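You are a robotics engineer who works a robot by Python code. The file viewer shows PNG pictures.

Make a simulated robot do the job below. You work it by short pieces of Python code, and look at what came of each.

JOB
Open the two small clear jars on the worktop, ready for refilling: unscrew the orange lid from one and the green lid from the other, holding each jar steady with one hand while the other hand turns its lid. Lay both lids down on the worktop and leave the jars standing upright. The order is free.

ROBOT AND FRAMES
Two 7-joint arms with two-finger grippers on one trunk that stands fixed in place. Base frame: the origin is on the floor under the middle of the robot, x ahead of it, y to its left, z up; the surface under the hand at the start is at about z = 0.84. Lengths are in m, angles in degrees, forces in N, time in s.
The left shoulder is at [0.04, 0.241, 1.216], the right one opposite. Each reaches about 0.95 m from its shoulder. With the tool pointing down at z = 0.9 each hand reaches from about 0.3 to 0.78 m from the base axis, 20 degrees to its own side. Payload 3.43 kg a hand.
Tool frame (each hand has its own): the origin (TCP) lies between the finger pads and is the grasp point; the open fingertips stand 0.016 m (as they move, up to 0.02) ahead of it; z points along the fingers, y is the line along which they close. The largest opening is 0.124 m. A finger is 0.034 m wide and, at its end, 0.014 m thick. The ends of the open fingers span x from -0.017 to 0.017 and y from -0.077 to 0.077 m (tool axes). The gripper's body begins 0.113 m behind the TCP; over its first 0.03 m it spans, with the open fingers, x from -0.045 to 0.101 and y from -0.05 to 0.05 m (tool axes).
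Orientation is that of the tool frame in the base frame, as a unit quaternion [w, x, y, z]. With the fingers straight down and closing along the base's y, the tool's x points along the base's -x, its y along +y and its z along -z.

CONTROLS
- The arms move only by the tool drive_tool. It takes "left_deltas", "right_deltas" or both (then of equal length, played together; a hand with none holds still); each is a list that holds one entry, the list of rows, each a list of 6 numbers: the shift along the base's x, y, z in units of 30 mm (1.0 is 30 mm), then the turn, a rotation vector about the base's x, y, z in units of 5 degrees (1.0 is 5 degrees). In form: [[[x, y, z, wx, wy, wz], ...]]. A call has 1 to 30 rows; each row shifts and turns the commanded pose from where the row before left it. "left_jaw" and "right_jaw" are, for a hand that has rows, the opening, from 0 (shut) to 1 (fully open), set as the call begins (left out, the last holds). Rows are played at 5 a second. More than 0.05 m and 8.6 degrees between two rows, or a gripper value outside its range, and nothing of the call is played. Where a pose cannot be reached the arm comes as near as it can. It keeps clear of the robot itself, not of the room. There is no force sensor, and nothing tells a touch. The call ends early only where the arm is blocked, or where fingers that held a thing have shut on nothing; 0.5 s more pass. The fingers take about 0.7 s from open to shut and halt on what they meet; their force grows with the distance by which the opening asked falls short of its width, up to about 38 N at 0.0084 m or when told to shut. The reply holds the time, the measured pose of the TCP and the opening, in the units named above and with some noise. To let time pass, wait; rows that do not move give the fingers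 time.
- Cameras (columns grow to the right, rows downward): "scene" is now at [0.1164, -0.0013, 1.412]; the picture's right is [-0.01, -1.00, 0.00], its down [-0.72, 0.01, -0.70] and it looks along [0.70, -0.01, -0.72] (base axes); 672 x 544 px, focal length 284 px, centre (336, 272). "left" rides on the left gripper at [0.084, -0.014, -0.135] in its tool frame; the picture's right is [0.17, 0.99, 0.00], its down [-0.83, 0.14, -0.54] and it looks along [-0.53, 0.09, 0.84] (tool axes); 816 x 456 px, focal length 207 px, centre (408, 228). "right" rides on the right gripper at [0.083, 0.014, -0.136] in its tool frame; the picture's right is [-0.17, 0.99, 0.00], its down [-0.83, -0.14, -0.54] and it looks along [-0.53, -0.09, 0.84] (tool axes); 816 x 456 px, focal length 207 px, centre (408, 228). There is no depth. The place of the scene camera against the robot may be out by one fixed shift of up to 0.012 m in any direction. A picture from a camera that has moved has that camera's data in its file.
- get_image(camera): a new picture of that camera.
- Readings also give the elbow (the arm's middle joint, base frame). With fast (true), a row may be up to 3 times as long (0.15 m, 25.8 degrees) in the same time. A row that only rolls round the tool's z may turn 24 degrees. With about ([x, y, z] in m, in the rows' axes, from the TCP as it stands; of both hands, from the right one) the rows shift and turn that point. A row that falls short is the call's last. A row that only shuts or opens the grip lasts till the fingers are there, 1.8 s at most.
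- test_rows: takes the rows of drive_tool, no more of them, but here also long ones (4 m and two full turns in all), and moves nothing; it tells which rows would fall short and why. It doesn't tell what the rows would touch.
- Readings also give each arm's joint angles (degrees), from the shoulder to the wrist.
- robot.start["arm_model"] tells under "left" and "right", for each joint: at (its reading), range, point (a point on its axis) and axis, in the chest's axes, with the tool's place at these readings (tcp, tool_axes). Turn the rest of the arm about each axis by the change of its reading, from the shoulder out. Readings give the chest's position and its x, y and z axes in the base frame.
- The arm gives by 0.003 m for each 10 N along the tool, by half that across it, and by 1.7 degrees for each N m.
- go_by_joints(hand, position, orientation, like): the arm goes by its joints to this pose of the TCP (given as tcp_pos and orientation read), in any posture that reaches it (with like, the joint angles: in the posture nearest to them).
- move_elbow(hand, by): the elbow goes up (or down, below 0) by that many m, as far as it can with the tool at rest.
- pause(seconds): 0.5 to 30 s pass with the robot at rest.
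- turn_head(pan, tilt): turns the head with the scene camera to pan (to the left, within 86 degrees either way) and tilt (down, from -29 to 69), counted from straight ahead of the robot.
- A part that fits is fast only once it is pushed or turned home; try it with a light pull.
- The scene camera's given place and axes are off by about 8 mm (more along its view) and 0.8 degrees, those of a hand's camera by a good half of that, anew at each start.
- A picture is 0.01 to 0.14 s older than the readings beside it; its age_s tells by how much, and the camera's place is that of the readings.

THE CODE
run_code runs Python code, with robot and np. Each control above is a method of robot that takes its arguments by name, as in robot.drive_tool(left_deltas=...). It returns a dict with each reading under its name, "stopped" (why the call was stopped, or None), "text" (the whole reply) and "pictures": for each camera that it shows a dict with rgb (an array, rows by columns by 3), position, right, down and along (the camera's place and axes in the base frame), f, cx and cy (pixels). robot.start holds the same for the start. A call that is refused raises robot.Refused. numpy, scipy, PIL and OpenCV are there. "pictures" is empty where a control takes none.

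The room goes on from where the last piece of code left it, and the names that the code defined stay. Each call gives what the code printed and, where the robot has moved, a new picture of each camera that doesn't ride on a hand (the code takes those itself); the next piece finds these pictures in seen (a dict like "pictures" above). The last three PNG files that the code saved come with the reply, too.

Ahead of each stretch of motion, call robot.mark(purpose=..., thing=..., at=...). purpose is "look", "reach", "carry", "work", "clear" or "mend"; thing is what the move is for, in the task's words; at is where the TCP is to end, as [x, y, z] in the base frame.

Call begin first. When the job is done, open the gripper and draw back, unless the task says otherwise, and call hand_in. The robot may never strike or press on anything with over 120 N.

Request:
begin()

```text
The code runs in /workdir/runs/start0.
time_s: 0.0
left_tcp_pos: [0.3678, 0.1939, 1.1073]
left_orientation: [0.0, -0.073, 0.997, -0.001]
left_width: 0.1239
left_joint angles: [99.3, 51.0, -74.4, 129.0, -117.8, 130.4, -137.5]
left_elbow: [0.2903, 0.5056, 1.2646]
right_tcp_pos: [0.3263, -0.0932, 1.1976]
right_orientation: [0.0, -0.073, 0.997, 0.001]
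right_width: 0.1239
right_joint angles: [115.3, 33.5, -75.7, 122.1, -100.9, 126.1, -138.2]
right_elbow: [0.3289, -0.419, 1.3608]
chest position: [-0.0001, 0.0015, 1.2153]
chest axes: [[1.0, 0.0, 0.0], [0.0, 1.0, 0.0], [0.0, 0.0, 1.0]]
head pan, tilt: [-0.8, 45.8]
at 0 s; pictures: scene
```

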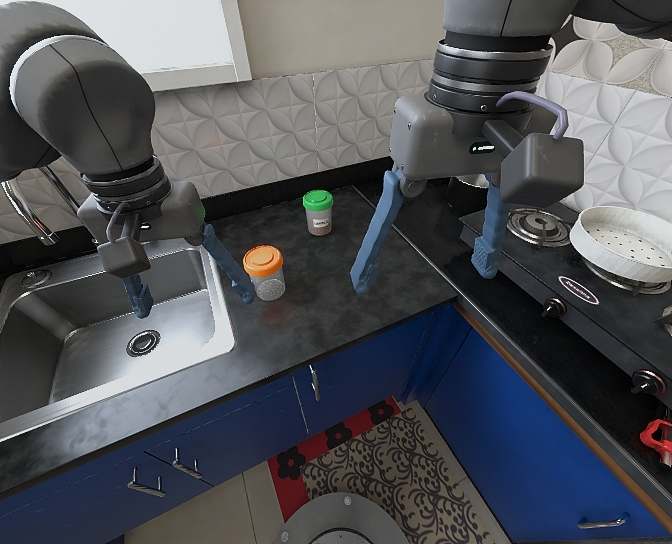

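```python
from PIL import Image
import json
s=robot.start
print({k:v for k,v in s.items() if k not in('pictures','text')})
P={}
for c in ['scene','left','right']:
    r=robot.get_image(camera=c)
    p=r['pictures'][c]; P[c]=p
    print(c,{k:v for k,v in p.items() if k!='rgb'})
    im=Image.fromarray(p['rgb'])
    if c=='scene':
        im.crop((200,160,400,330)).resize((1200,1020),Image.LANCZOS).save('s.png')
    else: im.resize((1632,912),Image.LANCZOS).save(c+'.png')
```

```text
{'stopped': None, 'time_s': 0.0, 'left_tcp_pos': [0.3678, 0.1939, 1.1073], 'left_orientation': [0.0, -0.073, 0.997, -0.001], 'left_width': 0.1239, 'left_joint angles': [99.3, 51.0, -74.4, 129.0, -117.8, 130.4, -137.5], 'left_elbow': [0.2903, 0.5056, 1.2646], 'right_tcp_pos': [0.3263, -0.0932, 1.1976], 'right_orientation': [0.0, -0.073, 0.997, 0.001], 'right_width': 0.1239, 'right_joint angles': [115.3, 33.5, -75.7, 122.1, -100.9, 126.1, -138.2], 'right_elbow': [0.3289, -0.419, 1.3608], 'chest position': [-0.0001, 0.0015, 1.2153], 'chest axes': [[1.0, 0.0, 0.0], [0.0, 1.0, 0.0], [0.0, 0.0, 1.0]], 'head pan, tilt': [-0.8, 45.8], 'arm_model': {'left': {'at': [99.27, 51.0, -74.35, 128.98, -117.84, 130.37, -137.55], 'range': [[-66.0, 170.0], [-23.0, 147.0], [-147.0, 147.0], [2.0, 144.0], [-164.0, 164.0], [-164.0, 164.0], [-172.0, 172.0]], 'point': [[0.04, 0.1683, 0.0], [0.04, 0.2412, 0.0], [0.1083, 0.3266, 0.0111], [0.2892, 0.5069, 0.0492], [0.3339, 0.4117, 0.0845], [0.3677, 0.1945, 0.1381], [0.3677, 0.1944, 0.0831]], 'axis': [[0.0, -1.0, 0.0], [-0.1611, 0.0, 0.9869], [-0.6211, -0.7771, -0.1014], [0.362, -0.1697, -0.9166], [-0.1496, 0.96, -0.2368], [0.4834, 0.7194, 0.4988], [0.0007, 0.0015, 1.0]], 'slides': [False, False, False, False, False, False, False], 'tcp': [0.3676, 0.1942, -0.1069], 'tool_axes':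 [[-0.9889, -0.1486, 0.0009], [-0.1486, 0.9889, -0.0013], [-0.0007, -0.0015, -1.0]]}, 'right': {'at': [115.34, 33.55, -75.66, 122.11, -100.91, 126.14, -138.18], 'range': [[-66.0, 170.0], [-23.0, 147.0], [-147.0, 147.0], [2.0, 144.0], [-164.0, 164.0], [-164.0, 164.0], [-172.0, 172.0]], 'point': [[0.04, -0.1684, 0.0], [0.04, -0.2413, 0.0], [0.1228, -0.302, 0.0392], [0.3277, -0.4184, 0.1448], [0.3454, -0.3155, 0.1824], [0.3272, -0.0943, 0.2263], [0.3271, -0.0942, 0.1713]], 'axis': [[0.0, -1.0, 0.0], [0.4279, 0.0, -0.9038], [0.7533, -0.5526, 0.3567], [-0.5383, -0.2065, 0.8171], [-0.0804, 0.9777, 0.1941], [-0.6652, 0.5558, -0.4985], [-0.0009, 0.002, -1.0]], 'slides': [False, False, False, False, False, False, False], 'tcp': [0.3269, -0.0939, -0.0187], 'tool_axes': [[-0.9895, -0.1448, 0.0006], [-0.1448, 0.9895, 0.0021], [-0.0009, 0.002, -1.0]]}}}
scene {'position': array([ 1.164e-01, -1.300e-03,  1.412e+00]), 'right': array([-0.0135, -0.9999,  0.    ]), 'down': array([-0.7165,  0.0097, -0.6975]), 'along': array([ 0.6974, -0.0094, -0.7166]), 'f': 284.1, 'cx': 336.0, 'cy': 272.0, 'age_s': 0.044}
left {'position': array([0.2886, 0.1679, 1.243 ]), 'right': array([-0.3098,  0.9508, -0.003 ]), 'down': array([0.8008, 0.2627, 0.5382]), 'along': array([ 0.5124,  0.1644, -0.8429]), 'f': 207.1, 'cx': 408.0, 'cy': 228.0, 'age_s': 0.023}
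right {'position': array([ 0.2432, -0.0924,  1.3326]), 'right': array([0.02  , 0.9998, 0.002 ]), 'down': array([ 0.8421, -0.0179,  0.5391]), 'along': array([ 0.539 , -0.009 , -0.8422]), 'f': 207.1, 'cx': 408.0, 'cy': 228.0, 'age_s': 0.043}
at 0 s; pictures: s.png, left.png, right.png
```

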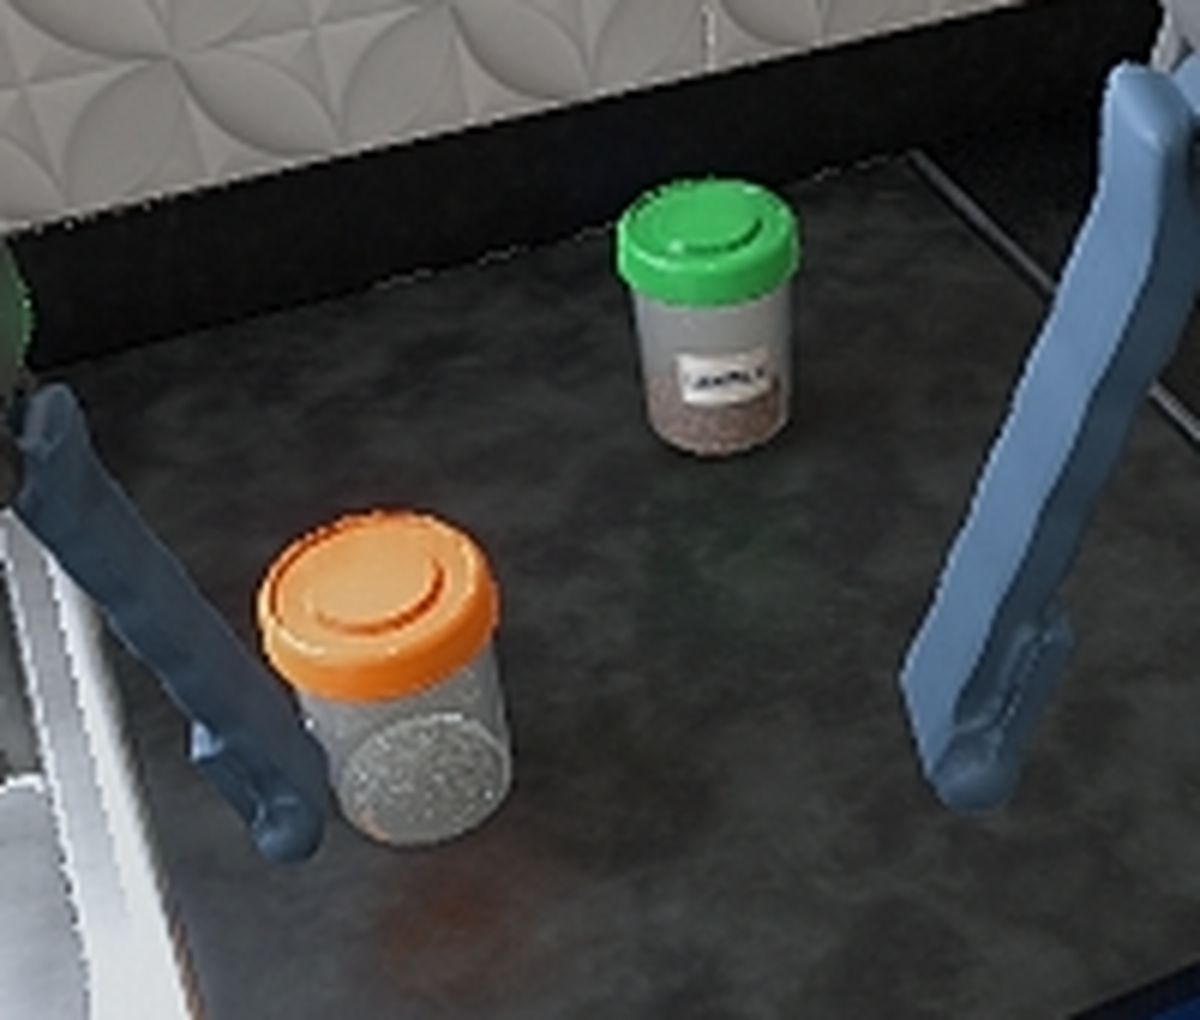

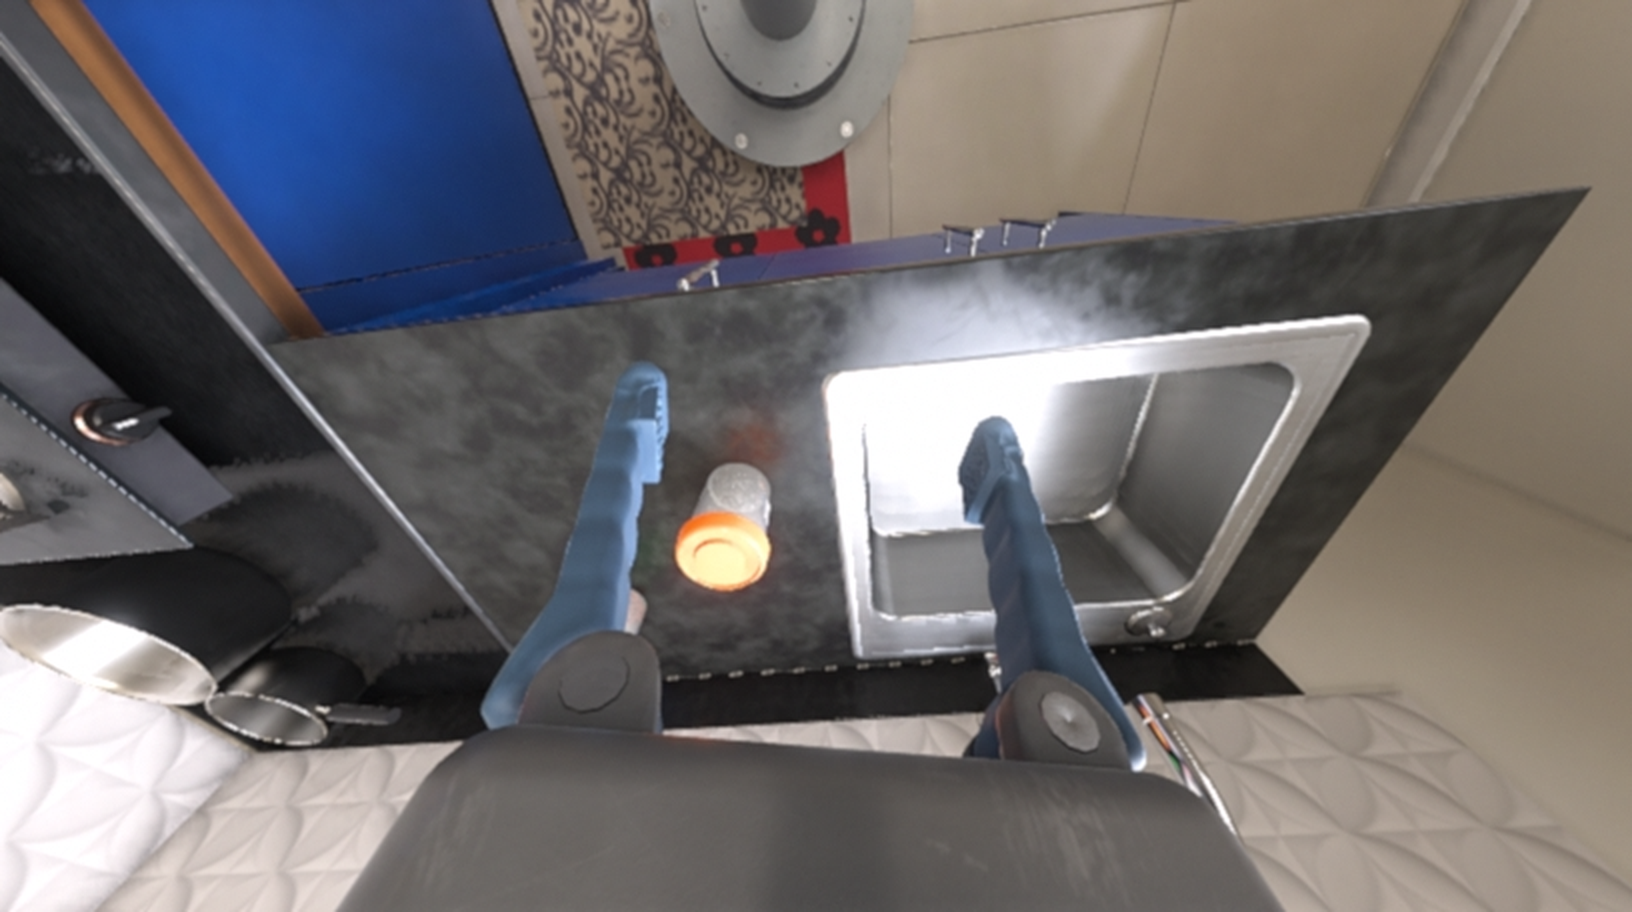

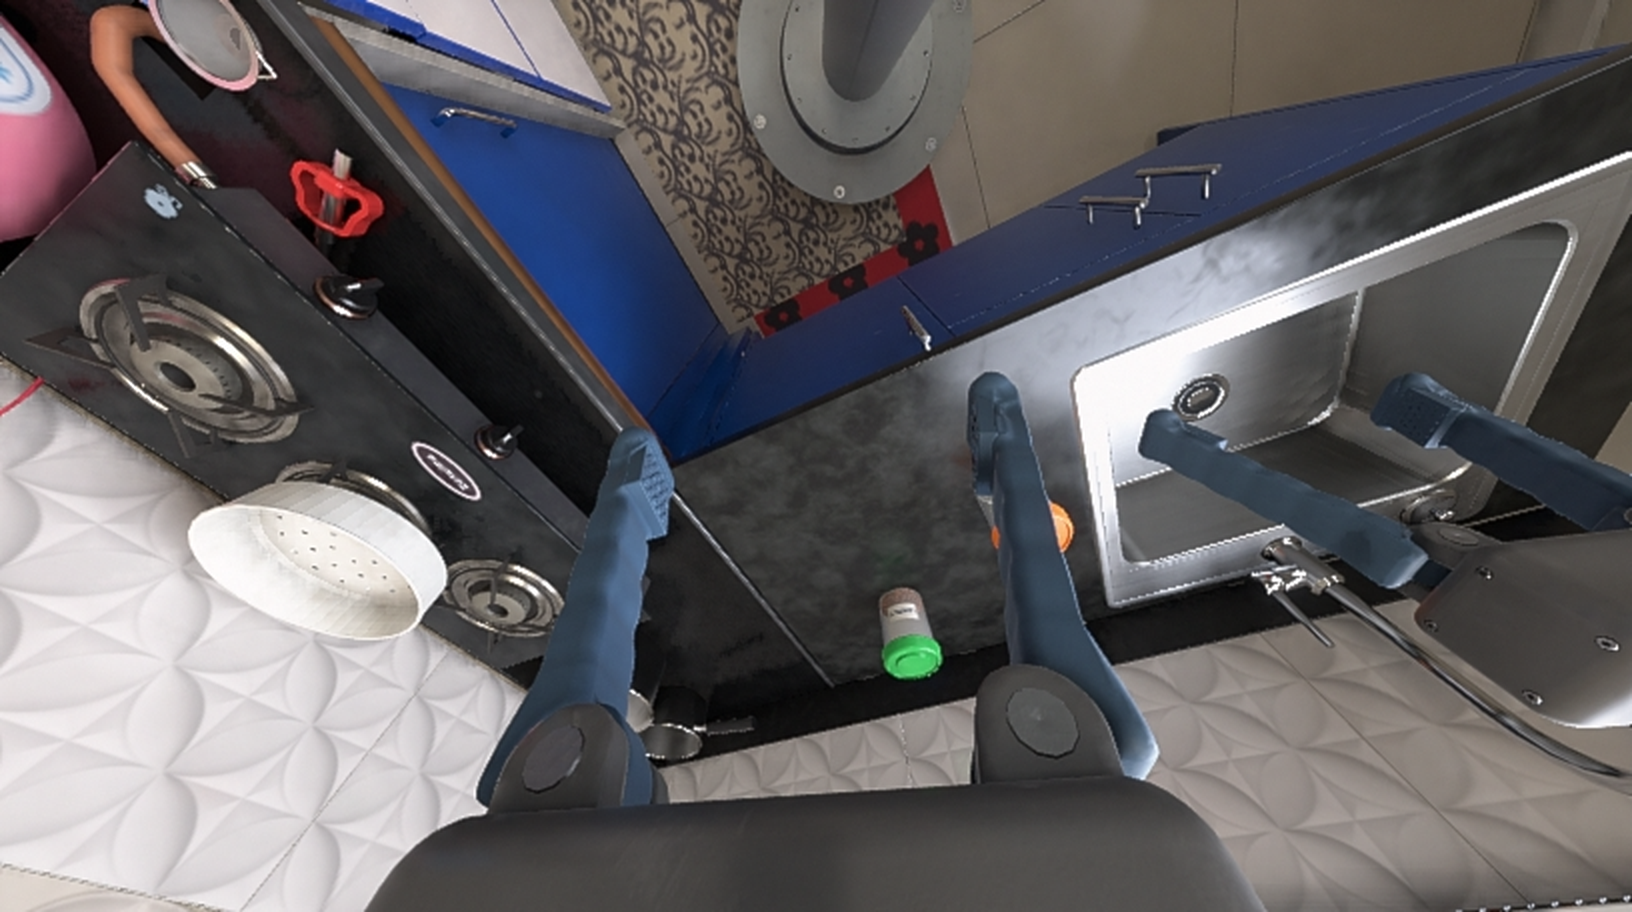

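```python
import cv2
from scipy.spatial.transform import Rotation as Rot
from scipy.optimize import least_squares
def ray(p,u,v):
    d=np.array(p['along'])+np.array(p['right'])*(u-p['cx'])/p['f']+np.array(p['down'])*(v-p['cy'])/p['f']
    return np.array(p['position']),d/np.linalg.norm(d)
def onz(p,u,v,z):
    o,d=ray(p,u,v); return o+d*(z-o[2])/d[2]
def proj(p,X):
    X=np.atleast_2d(X)-np.array(p['position'])
    a=X@np.array(p['along'])
    return np.stack([p['cx']+p['f']*(X@np.array(p['right']))/a,p['cy']+p['f']*(X@np.array(p['down']))/a],1)
def tri(obs):
    A=np.zeros((3,3));b=np.zeros(3)
    for p,u,v in obs:
        o,d=ray(p,u,v);M=np.eye(3)-np.outer(d,d);A+=M;b+=M@o
    X=np.linalg.solve(A,b)
    return X,[np.linalg.norm(np.cross(X-ray(p,u,v)[0],ray(p,u,v)[1])) for p,u,v in obs]
def crop(p,box,name,k=10):
    im=Image.fromarray(p['rgb']).crop(box); im=im.resize((im.width*k,im.height*k),Image.BICUBIC); im.save(name); return im
print('orange top',tri([(P['scene'],200+376/6,160+583/6),(P['left'],722/2,562/2)]))
print('green top',tri([(P['scene'],200+707/6,160+220/6),(P['right'],913/2,663/2)]))
print('sink corner',tri([(P['scene'],233,349),(P['left'],828/2,378/2),(P['right'],1074/2,372/2)]))
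print('counter corner',tri([(P['scene'],460,295),(P['left'],270/2,346/2)]))
for nm,uv in dict(edgeL=(0,497),edgeM=(300,367),edgeR=(460,295),backR=(352,185),backL=(205,222),sink=(233,349),sinkb=(200,240),ob=(270,289),gb=(320,229)).items():
    print(nm,onz(P['scene'],*uv,0.84))
crop(P['left'],(320,215,410,305),'a.png');crop(P['right'],(420,280,500,350),'b.png');crop(P['scene'],(230,235,300,310),'c.png')
```

```text
orange top (array([0.64068441, 0.17500211, 0.92853238]), [np.float64(0.0003318282361485681), np.float64(0.0003318282361486863)])
green top (array([0.83819274, 0.040938  , 0.97977024]), [np.float64(0.0001840271685395044), np.float64(0.00018402716853949236)])
sink corner (array([0.44090217, 0.22813286, 0.83583169]), [np.float64(0.0029537916465236713), np.float64(0.001224231352990188), np.float64(0.0020416111541138424)])
counter corner (array([ 0.60490458, -0.34587263,  0.81035521]), [np.float64(0.003527850772968252), np.float64(0.0035278507729682457)])
edgeL [0.18217148 0.53096375 0.84      ]
edgeM [0.39312747 0.07129438 0.84      ]
edgeR [ 0.58513378 -0.33058706  0.84      ]
backR [ 1.15810589 -0.07940403  0.84      ]
backL [0.91560432 0.43210098 0.84      ]
sink [0.43731346 0.22338416 0.84      ]
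sinkb [0.81976463 0.4184097  0.84      ]
ob [0.61246279 0.16725922 0.84      ]
gb [0.87148396 0.04124164 0.84      ]
at 0 s; pictures: a.png, b.png, c.png
```

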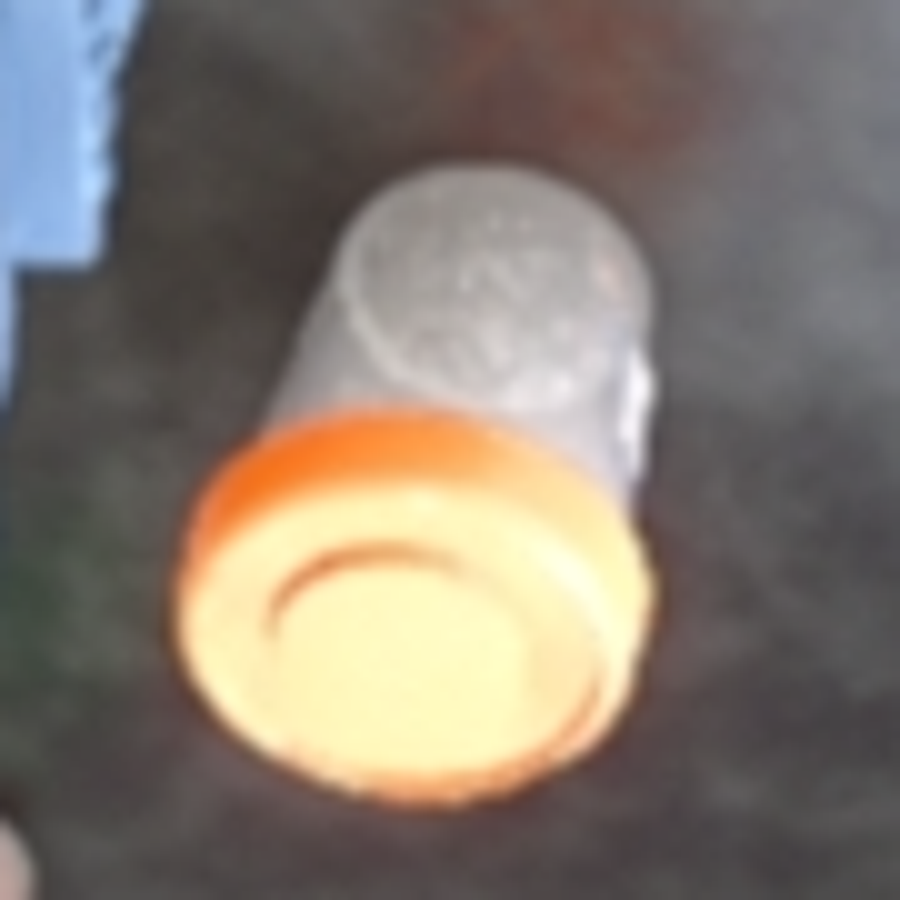

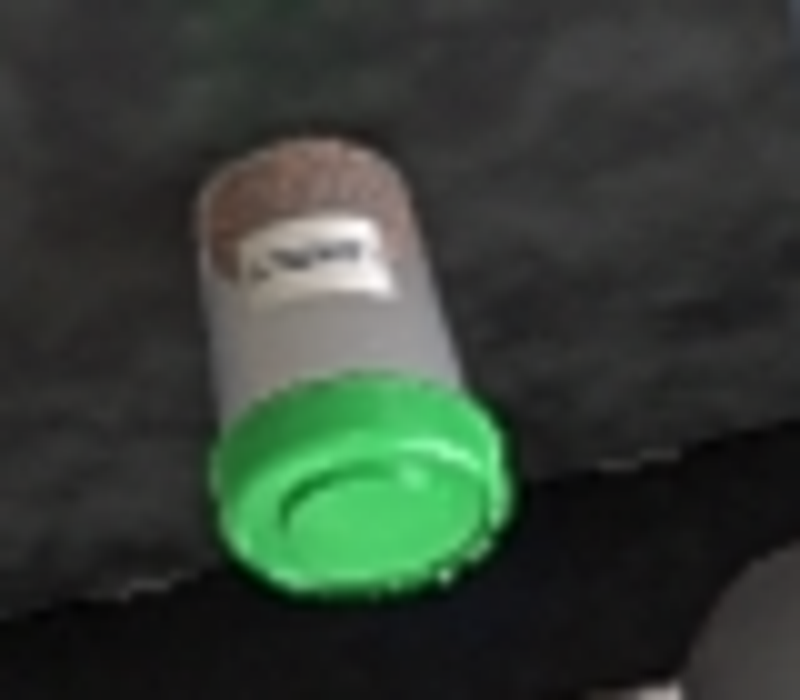

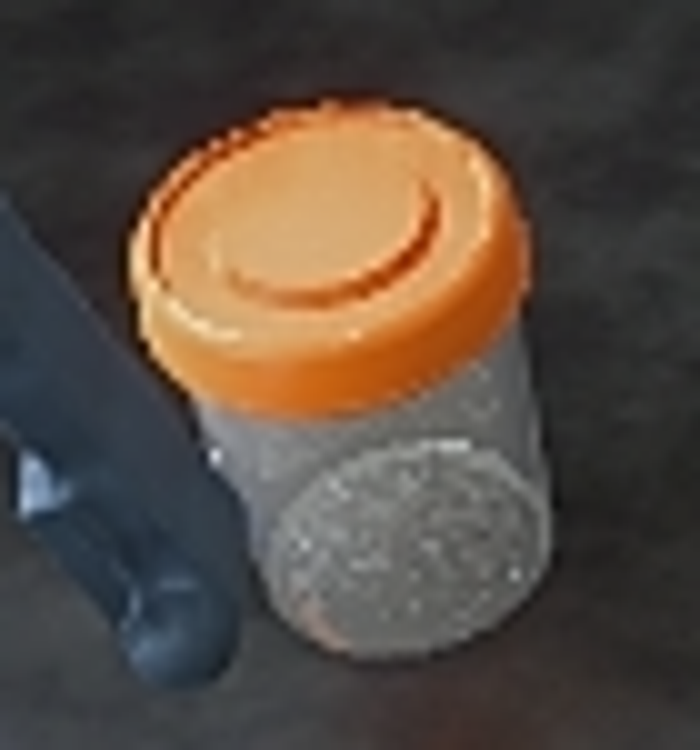

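```python
th=np.linspace(0,2*np.pi,721)
def circ(x,y,z,r): return np.stack([x+r*np.cos(th),y+r*np.sin(th),z+0*th],1)
def cd(p,C,pts):
    q=proj(p,C); return np.array([np.min(np.linalg.norm(q-a,axis=1))*(1 if cv2.pointPolygonTest(q.astype(np.float32),tuple(map(float,a)),False)<0 else -1) for a in pts])
def cd(p,C,pts):
    q=proj(p,C).astype(np.float32); return np.array([cv2.pointPolygonTest(q,tuple(map(float,a)),True) for a in pts])
def px(l,off,k): return np.array(l)/k+np.array(off)
O_s=dict(b=px([(290,625),(340,655),(400,660),(470,640),(530,590),(552,530),(262,570)],(230,235),10),
 t=px([(133,260),(175,175),(260,115),(350,100),(440,118),(505,175)],(230,235),10),
 l=px([(160,365),(220,405),(300,420),(400,402),(480,357),(525,295)],(230,235),10))
O_l=dict(b=px([(342,240),(385,185),(480,160),(570,180),(635,240),(655,300)],(320,215),10),
 t=px([(178,620),(215,715),(300,775),(420,808),(540,782),(625,705)],(320,215),10),
 l=px([(205,500),(280,432),(400,405),(510,425),(600,485)],(320,215),10))
G_s=dict(b=px([(650,420),(675,447),(715,458),(760,447),(790,420)],(200,160),6),
 t=px([(616,235),(645,195),(710,178),(770,190),(797,220)],(200,160),6),
 l=px([(620,275),(655,300),(705,307),(760,298),(797,270)],(200,160),6))
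G_r=dict(b=px([(197,200),(235,157),(310,135),(375,148),(412,190)],(420,280),10),
 t=px([(218,520),(260,578),(350,600),(440,585),(505,520)],(420,280),10),
 l=px([(218,445),(270,397),(360,370),(440,380),(495,425)],(420,280),10))
def fitjar(obs,x0,zt=0.84):
    def res(v):
        x,y,rb,rl,h,hl=v;o=[]
        for p,d in obs:
            o+=list(cd(p,circ(x,y,zt+0.002,rb),d['b']))+list(cd(p,circ(x,y,zt+h,rl-0.001),d['t']))+list(cd(p,circ(x,y,zt+h-hl,rl),d['l']))
        return o
    r=least_squares(res,x0,diff_step=1e-3);return np.round(r.x,4),np.round(np.std(r.fun),2)
for zt in (0.83,0.84,0.85):
  print(zt)
  print(' O s',fitjar([(P['scene'],O_s)],[.61,.167,.04,.045,.11,.02],zt))
  print(' O l',fitjar([(P['left'],O_l)],[.61,.167,.04,.045,.11,.02],zt))
  print(' G s',fitjar([(P['scene'],G_s)],[.87,.04,.04,.045,.11,.02],zt))
  print(' G r',fitjar([(P['right'],G_r)],[.87,.04,.04,.045,.11,.02],zt))
```

```text
0.83
 O s (array([0.6166, 0.1674, 0.0381, 0.0458, 0.1203, 0.0193]), np.float64(0.21))
 O l (array([0.6137, 0.1728, 0.0395, 0.0463, 0.1207, 0.0211]), np.float64(0.23))
 G s (array([0.8833, 0.043 , 0.0392, 0.0474, 0.1195, 0.0171]), np.float64(0.23))
 G r (array([0.8877, 0.0522, 0.0404, 0.0475, 0.1215, 0.0205]), np.float64(0.24))
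0.84
 O s (array([0.608 , 0.1645, 0.0375, 0.0451, 0.1183, 0.019 ]), np.float64(0.21))
 O l (array([0.6058, 0.1727, 0.0385, 0.0452, 0.1178, 0.0205]), np.float64(0.23))
 G s (array([0.8701, 0.0423, 0.0385, 0.0466, 0.1175, 0.0168]), np.float64(0.23))
 G r (array([0.8748, 0.0493, 0.0396, 0.0465, 0.1191, 0.0201]), np.float64(0.24))
0.85
 O s (array([0.5993, 0.1616, 0.0368, 0.0443, 0.1163, 0.0186]), np.float64(0.21))
 O l (array([0.5979, 0.1726, 0.0376, 0.0441, 0.1149, 0.02  ]), np.float64(0.23))
 G s (array([0.8569, 0.0415, 0.0378, 0.0458, 0.1155, 0.0165]), np.float64(0.23))
 G r (array([0.862 , 0.0464, 0.0388, 0.0456, 0.1167, 0.0197]), np.float64(0.24))
at 0 s; pictures: none, as the robot has not moved
```

```python
AM=robot.start['arm_model']; CH=np.array(robot.start['chest position'])
def fk(h,q):
    m=AM[h];R=np.eye(3);t=np.zeros(3);pts=[]
    for i in range(7):
        a=np.array(m['axis'][i]);a/=np.linalg.norm(a);p=np.array(m['point'][i])
        pts.append(R@p+t+CH)
        Ri=Rot.from_rotvec(a*np.radians(q[i]-m['at'][i])).as_matrix()
        t=t+R@(p-Ri@p);R=R@Ri
    return R@np.array(m['tcp'])+t+CH,R@np.array(m['tool_axes']).T,np.array(pts)
for j4 in (2,8,12,16,20,25,30,40,50):
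    q=list(AM['right']['at']);q[3]=j4;pts=fk('right',q)[2];print(j4,np.linalg.norm(pts[5]-pts[1]))
def Q2R(q): return Rot.from_quat([q[1],q[2],q[3],q[0]])
def R2Q(R): x,y,z,w=R.as_quat();return [w,x,y,z]
def side(az,pitch):
    a,p=np.radians([az,pitch]);z=np.array([np.cos(a)*np.cos(p),np.sin(a)*np.cos(p),-np.sin(p)]);x=np.array([np.cos(a)*np.sin(p),np.sin(a)*np.sin(p),np.cos(p)])
    return Rot.from_matrix(np.stack([x,np.cross(z,x),z],1))
def down(yaw): return side(yaw,90)
def rows_of(poses):
    return [[*((b[0]-a[0])/0.03),*(np.degrees((b[1]*a[1].inv()).as_rotvec())/5)] for a,b in zip(poses[:-1],poses[1:])]
def L(r): return [[[float(v) for v in x] for x in r]]
def pose(r,h): return (np.array(r[h+'_tcp_pos']),Q2R(r[h+'_orientation']))
def lin(a,b,n,ease=False):
    rv=(b[1]*a[1].inv()).as_rotvec();o=[]
    for s in np.linspace(0,1,n+1):
        if ease: s=0.5*s+0.5*(3*s*s-2*s**3)
        o.append((a[0]+(b[0]-a[0])*s,Rot.from_rotvec(rv*s)*a[1]))
    return o
cur=robot.start
OJ=np.array([0.606,0.171]);GJ=np.array([0.872,0.047])
R0=pose(cur,'right');L0=pose(cur,'left')
for az in (35,50,65):
    Rh=side(az,20);g=np.array([*OJ,0.88]);pre=g-Rh.as_matrix()[:,2]*0.10
    print(az,np.degrees((Rh*R0[1].inv()).magnitude()))
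    t=robot.test_rows(right_deltas=L(rows_of([R0,(pre,Rh),(g,Rh)])))
    print(t)
```

```text
2 0.6999408611635365
8 0.7016190451217004
12 0.7016719394070762
16 0.7008718893986513
20 0.6992198764731167
25 0.6959599740945988
30 0.6913783711014589
40 0.6782877164876423
50 0.6600482916189154
35 158.1920115982027
{'stopped': None, 'text': 'every row is in reach', 'every row is in reach': '', 'pictures': {}}
50 146.0959603617174
{'stopped': None, 'text': 'every row is in reach', 'every row is in reach': '', 'pictures': {}}
65 134.21681052642003
{'stopped': None, 'text': 'every row is in reach', 'every row is in reach': '', 'pictures': {}}
at 0 s; pictures: scene
```

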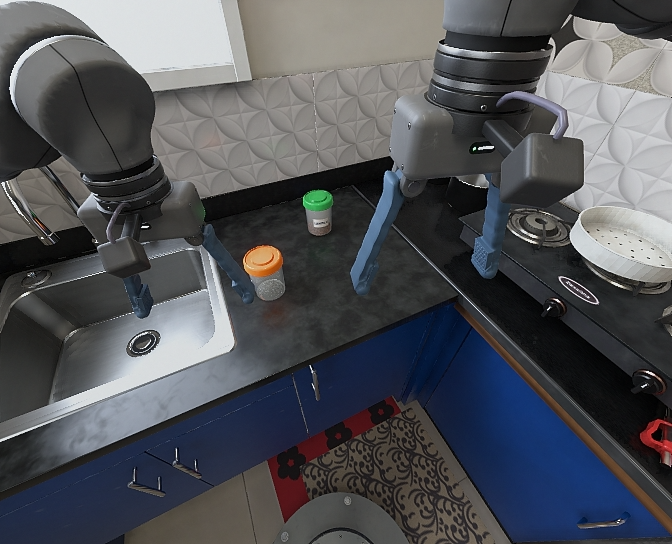

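```python
Rh=side(50,20);g=np.array([*OJ,0.88]);pre=g-Rh.as_matrix()[:,2]*0.10
for gx in (0.85,0.86,0.87,0.875,0.88):
  for pt in (21,):
    Rg=side(19,pt);gg=np.array([gx,0.047,0.885])
    t=robot.test_rows(right_deltas=L(rows_of([R0,(pre,Rh),(gg-Rg.as_matrix()[:,2]*0.08,Rg),(gg,Rg)])))
    print(gx,pt,t['text'])
# left turn
for y0 in (150,160,170,180):
    p=np.array([*OJ,0.953])
    ps=[L0,(p+[0,0,0.06],down(y0)),(p,down(y0))]+[(p,down(y0+15*i)) for i in range(1,27)]
    print(y0,robot.test_rows(left_deltas=L(rows_of(ps)))['text'])
```

```text
0.85 21 every row is in reach
0.86 21 every row is in reach
0.87 21 every row is in reach
0.875 21 every row is in reach
0.88 21 every row is in reach
150 left hand would fall short: row 1, 2, 3 (row 1: joint 7 at its end (1 is at the shoulder); short by 0.067 m and 10.0 degrees; another posture of the arm reaches the last pose)
160 left hand would fall short: row 1, 2, 28 (row 1: joint 7 at its end (1 is at the shoulder); short by 0.035 m and 4.0 degrees; another posture of the arm reaches the last pose)
170 left hand would fall short: row 27, 28 (row 27: joint 5, 7 at its end (1 is at the shoulder); short by 0.001 m and 7.0 degrees; another posture of the arm reaches the last pose)
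180 left hand would fall short: row 27, 28 (row 27: joint 5, 7 at its end (1 is at the shoulder); short by 0.002 m and 17.0 degrees; another posture of the arm reaches the last pose)
at 0 s; pictures: scene
```

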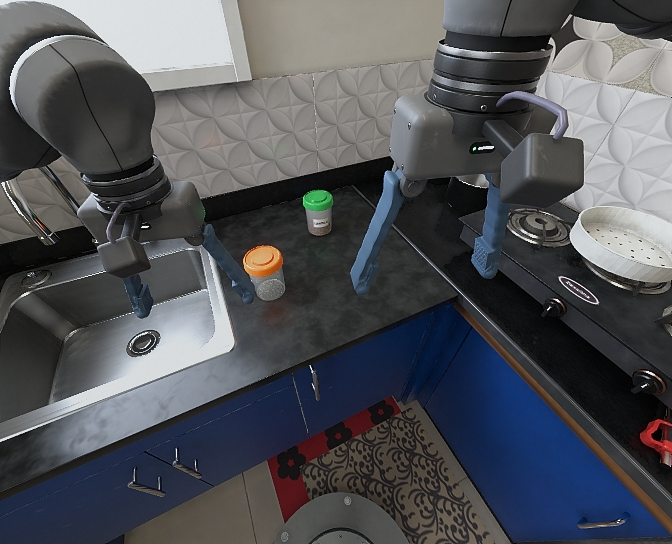

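```python
crop(P['scene'],(330,80,600,310),'a.png',5);crop(P['right'],(550,160,816,380),'b.png',5)
def ik(h,p,R,q0,w=0.0005):
    lo,hi=np.array(AM[h]['range']).T
    def res(q):
        pp,RR,_=fk(h,q);return np.r_[(pp-p)*10,Rot.from_matrix(RR@R.as_matrix().T).as_rotvec()*3,(q-q0)*w*0.1]
    r=least_squares(res,np.clip(q0,lo+.01,hi-.01),bounds=(lo,hi));return r.x,np.linalg.norm(r.fun[:6])
q=np.array(cur['left_joint angles'])
for a in lin(L0,(np.array([*OJ,0.953]),down(180)),6): q,e=ik('left',*a,q)
print(q.round(0),e,fk('left',q)[2][3])
q=np.array(cur['right_joint angles'])
for a in lin(R0,(g,Rh),10):
    q,e=ik('right',*a,q);print(q.round(0),round(e,4),fk('right',q)[2][3].round(3))
```

```text
[  87.   31.  -88.   81. -128.  110. -165.] 1.4410085071314965e-06 [0.36867868 0.40625857 1.19881553]
[ 115.   34.  -76.  122. -101.  126. -138.] 0.0 [ 0.327 -0.418  1.361]
[ 106.   34.  -74.  120. -102.  119. -125.] 0.0 [ 0.345 -0.421  1.312]
[  97.   35.  -71.  118. -104.  110. -113.] 0.0 [ 0.355 -0.424  1.262]
[  87.   35.  -69.  116. -106.  101. -101.] 0.0 [ 0.357 -0.426  1.213]
[  78.   35.  -66.  115. -109.   92.  -89.] 0.0 [ 0.353 -0.424  1.163]
[  69.   33.  -63.  113. -114.   82.  -77.] 0.0 [ 0.345 -0.418  1.113]
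[  60.   31.  -60.  111. -121.   73.  -64.] 0.0 [ 0.331 -0.405  1.063]
[  51.   27.  -57.  108. -130.   64.  -52.] 0.0 [ 0.313 -0.382  1.014]
[  42.   21.  -54.  104. -141.   57.  -40.] 0.0 [ 0.287 -0.346  0.965]
[  33.   12.  -49.   98. -153.   51.  -29.] 0.0 [ 0.255 -0.295  0.922]
[  23.   -1.  -38.   89. -164.   46.  -26.] 0.0029 [ 0.207 -0.212  0.889]
at 0 s; pictures: a.png, b.png
```

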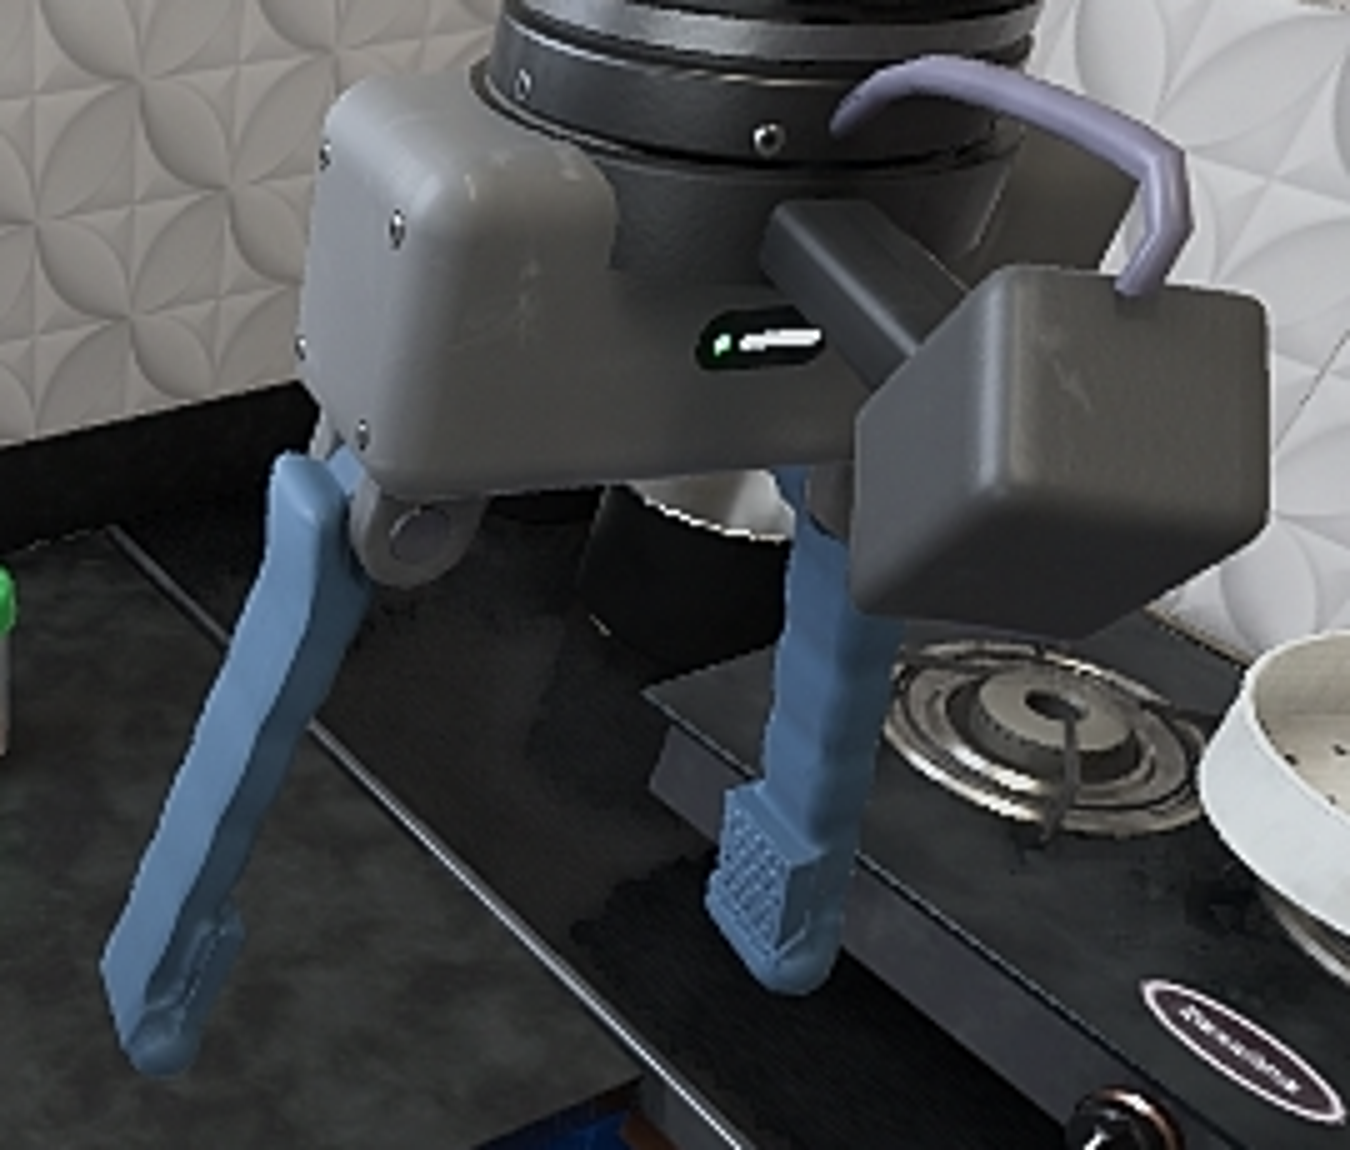

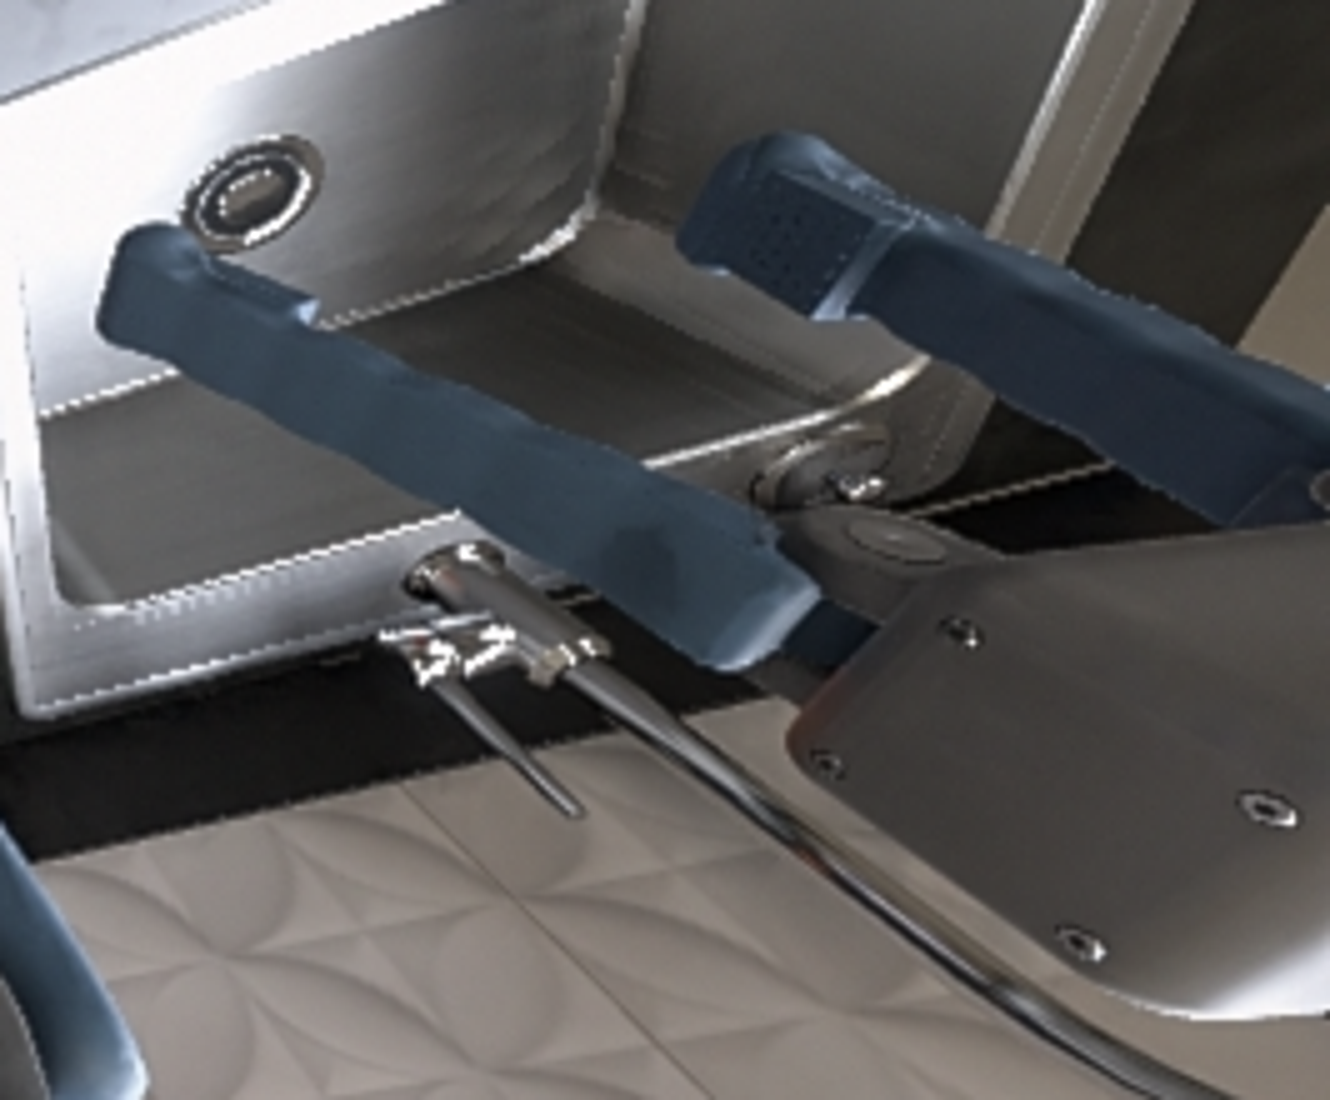

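```python
print('spout',tri([(P['scene'],50,241),(P['left'],1148/2,697/2)]))
print('tap base',onz(P['right'],1280/2,548/2,0.845))
def bez(ps,Ra,Rb,n,rend=1.0):
    from math import comb
    ps=np.array(ps,float);k=len(ps)-1;rv=(Rb*Ra.inv()).as_rotvec();o=[]
    for u in np.linspace(0,1,n+1):
        s=0.5*u+0.5*(3*u*u-2*u**3)
        v=min(1,u/rend);sr=0.6*v+0.4*(3*v*v-2*v**3)
        o.append((sum(comb(k,i)*s**i*(1-s)**(k-i)*ps[i] for i in range(k+1)),Rot.from_rotvec(rv*sr)*Ra))
    return o
Rh=side(45,20);ax=Rh.as_matrix()[:,2];g=np.array([*OJ,0.882]);pre=g-ax*0.085
n=22
pr=bez([R0[0],[0.40,-0.10,1.10],pre-ax*0.10,pre],R0[1],Rh,n)
hov=np.array([*OJ,1.02])
pl=bez([L0[0],[0.50,0.19,1.11],hov+[0,0,0.07],hov],L0[1],down(184),n)
rr,rl=np.array(rows_of(pr)),np.array(rows_of(pl))
print(np.linalg.norm(rr[:,:3],axis=1).max()*.03,np.linalg.norm(rr[:,3:],axis=1).max()*5)
hp=np.array([[0,s*y,z] for s in(1,-1) for y,z in((.07,.01),(.065,-.03),(.055,-.07),(.045,-.12),(.045,-.16))]+[[.085,0,-.135],[0,0,-.2],[0,0,-.245]])
from scipy.spatial.distance import cdist
print([round(cdist(a[0]+a[1].apply(hp),b[0]+b[1].apply(hp)).min(),3) for a,b in zip(pr,pl)])
print(robot.test_rows(left_deltas=L(rl),right_deltas=L(rr))['text'])
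```

```text
spout (array([0.54957132, 0.54934209, 1.05649797]), [np.float64(0.003227991864617897), np.float64(0.003227991864618313)])
tap base [0.74991237 0.6570803  0.845     ]
0.027397177388755727 8.176458074310432
[np.float64(0.173), np.float64(0.171), np.float64(0.168), np.float64(0.164), np.float64(0.159), np.float64(0.154), np.float64(0.148), np.float64(0.141), np.float64(0.131), np.float64(0.122), np.float64(0.114), np.float64(0.108), np.float64(0.103), np.float64(0.101), np.float64(0.1), np.float64(0.101), np.float64(0.102), np.float64(0.104), np.float64(0.105), np.float64(0.106), np.float64(0.107), np.float64(0.107), np.float64(0.107)]
every row is in reach
at 0 s; pictures: scene
```

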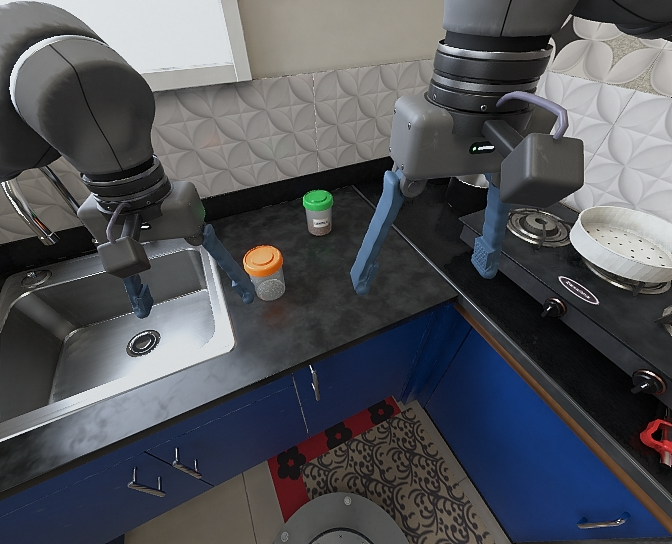

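```python
CMD={'left':L0,'right':R0}
def show(r):
    print('stopped',r['stopped'],'t',r.get('time_s'))
    for h in('left','right'):
        p,R=pose(r,h);print(h,p,'err mm',((p-CMD[h][0])*1000).round(1),'rot err',np.degrees((R*CMD[h][1].inv()).as_rotvec()).round(1),'w',r[h+'_width'],r[h+'_joint angles'],r[h+'_elbow'])
def drive(left=None,right=None,**kw):
    global cur
    if left is not None: kw['left_deltas']=L(rows_of(left))
    if right is not None: kw['right_deltas']=L(rows_of(right))
    cur=robot.drive_tool(**kw)
    if left is not None: CMD['left']=left[-1]
    if right is not None: CMD['right']=right[-1]
    show(cur)
    if cur['stopped']: print(cur['text'])
    return cur
def snap(k=2):
    o={}
    for c in('left','right'):
        o[c]=robot.get_image(camera=c)['pictures'][c]
        Image.fromarray(o[c]['rgb']).resize((816*k,456*k),Image.BICUBIC).save(c+'.png')
    return o
robot.mark(purpose='reach',thing='jar with the orange lid',at=[float(v) for v in g])
drive(pl,pr)
print(cur['text'])
S1=snap()
```

```text
stopped None t 6.2
left [0.6038 0.172  1.0215] err mm [-2.2  1.   1.5] rot err [-0.   0.2  0. ] w 0.1239 [93.8, 31.3, -87.8, 81.0, -126.1, 116.3, -164.9] [0.3671, 0.4023, 1.2373]
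right [0.5506 0.1136 0.9109] err mm [ 1.1 -0.9 -0.2] rot err [-0.1 -0.  -0.1] w 0.1239 [88.8, 16.3, -127.0, 109.8, -2.5, -57.7, -46.1] [0.3994, -0.3192, 1.1898]
time_s: 6.2
left_tcp_pos: [0.6038, 0.172, 1.0215]
left_orientation: [-0.002, -0.035, 0.999, 0.0]
left_width: 0.1239
left_joint angles: [93.8, 31.3, -87.8, 81.0, -126.1, 116.3, -164.9]
left_elbow: [0.3671, 0.4023, 1.2373]
right_tcp_pos: [0.5506, 0.1136, 0.9109]
right_orientation: [-0.218, 0.757, 0.313, 0.53]
right_width: 0.1239
right_joint angles: [88.8, 16.3, -127.0, 109.8, -2.5, -57.7, -46.1]
right_elbow: [0.3994, -0.3192, 1.1898]
left joints allow a turn about the tool's z of: [10.0, -350.0]
right joints allow a turn about the tool's z of: [300.0, -150.0]
chest position: [-0.0001, 0.0016, 1.2153]
chest axes: [[1.0, 0.0, 0.0], [0.0, 1.0, -0.0001], [0.0, 0.0001, 1.0]]
head pan, tilt: [-0.8, 45.8]
at 6 s; pictures: scene, left.png, right.png
```

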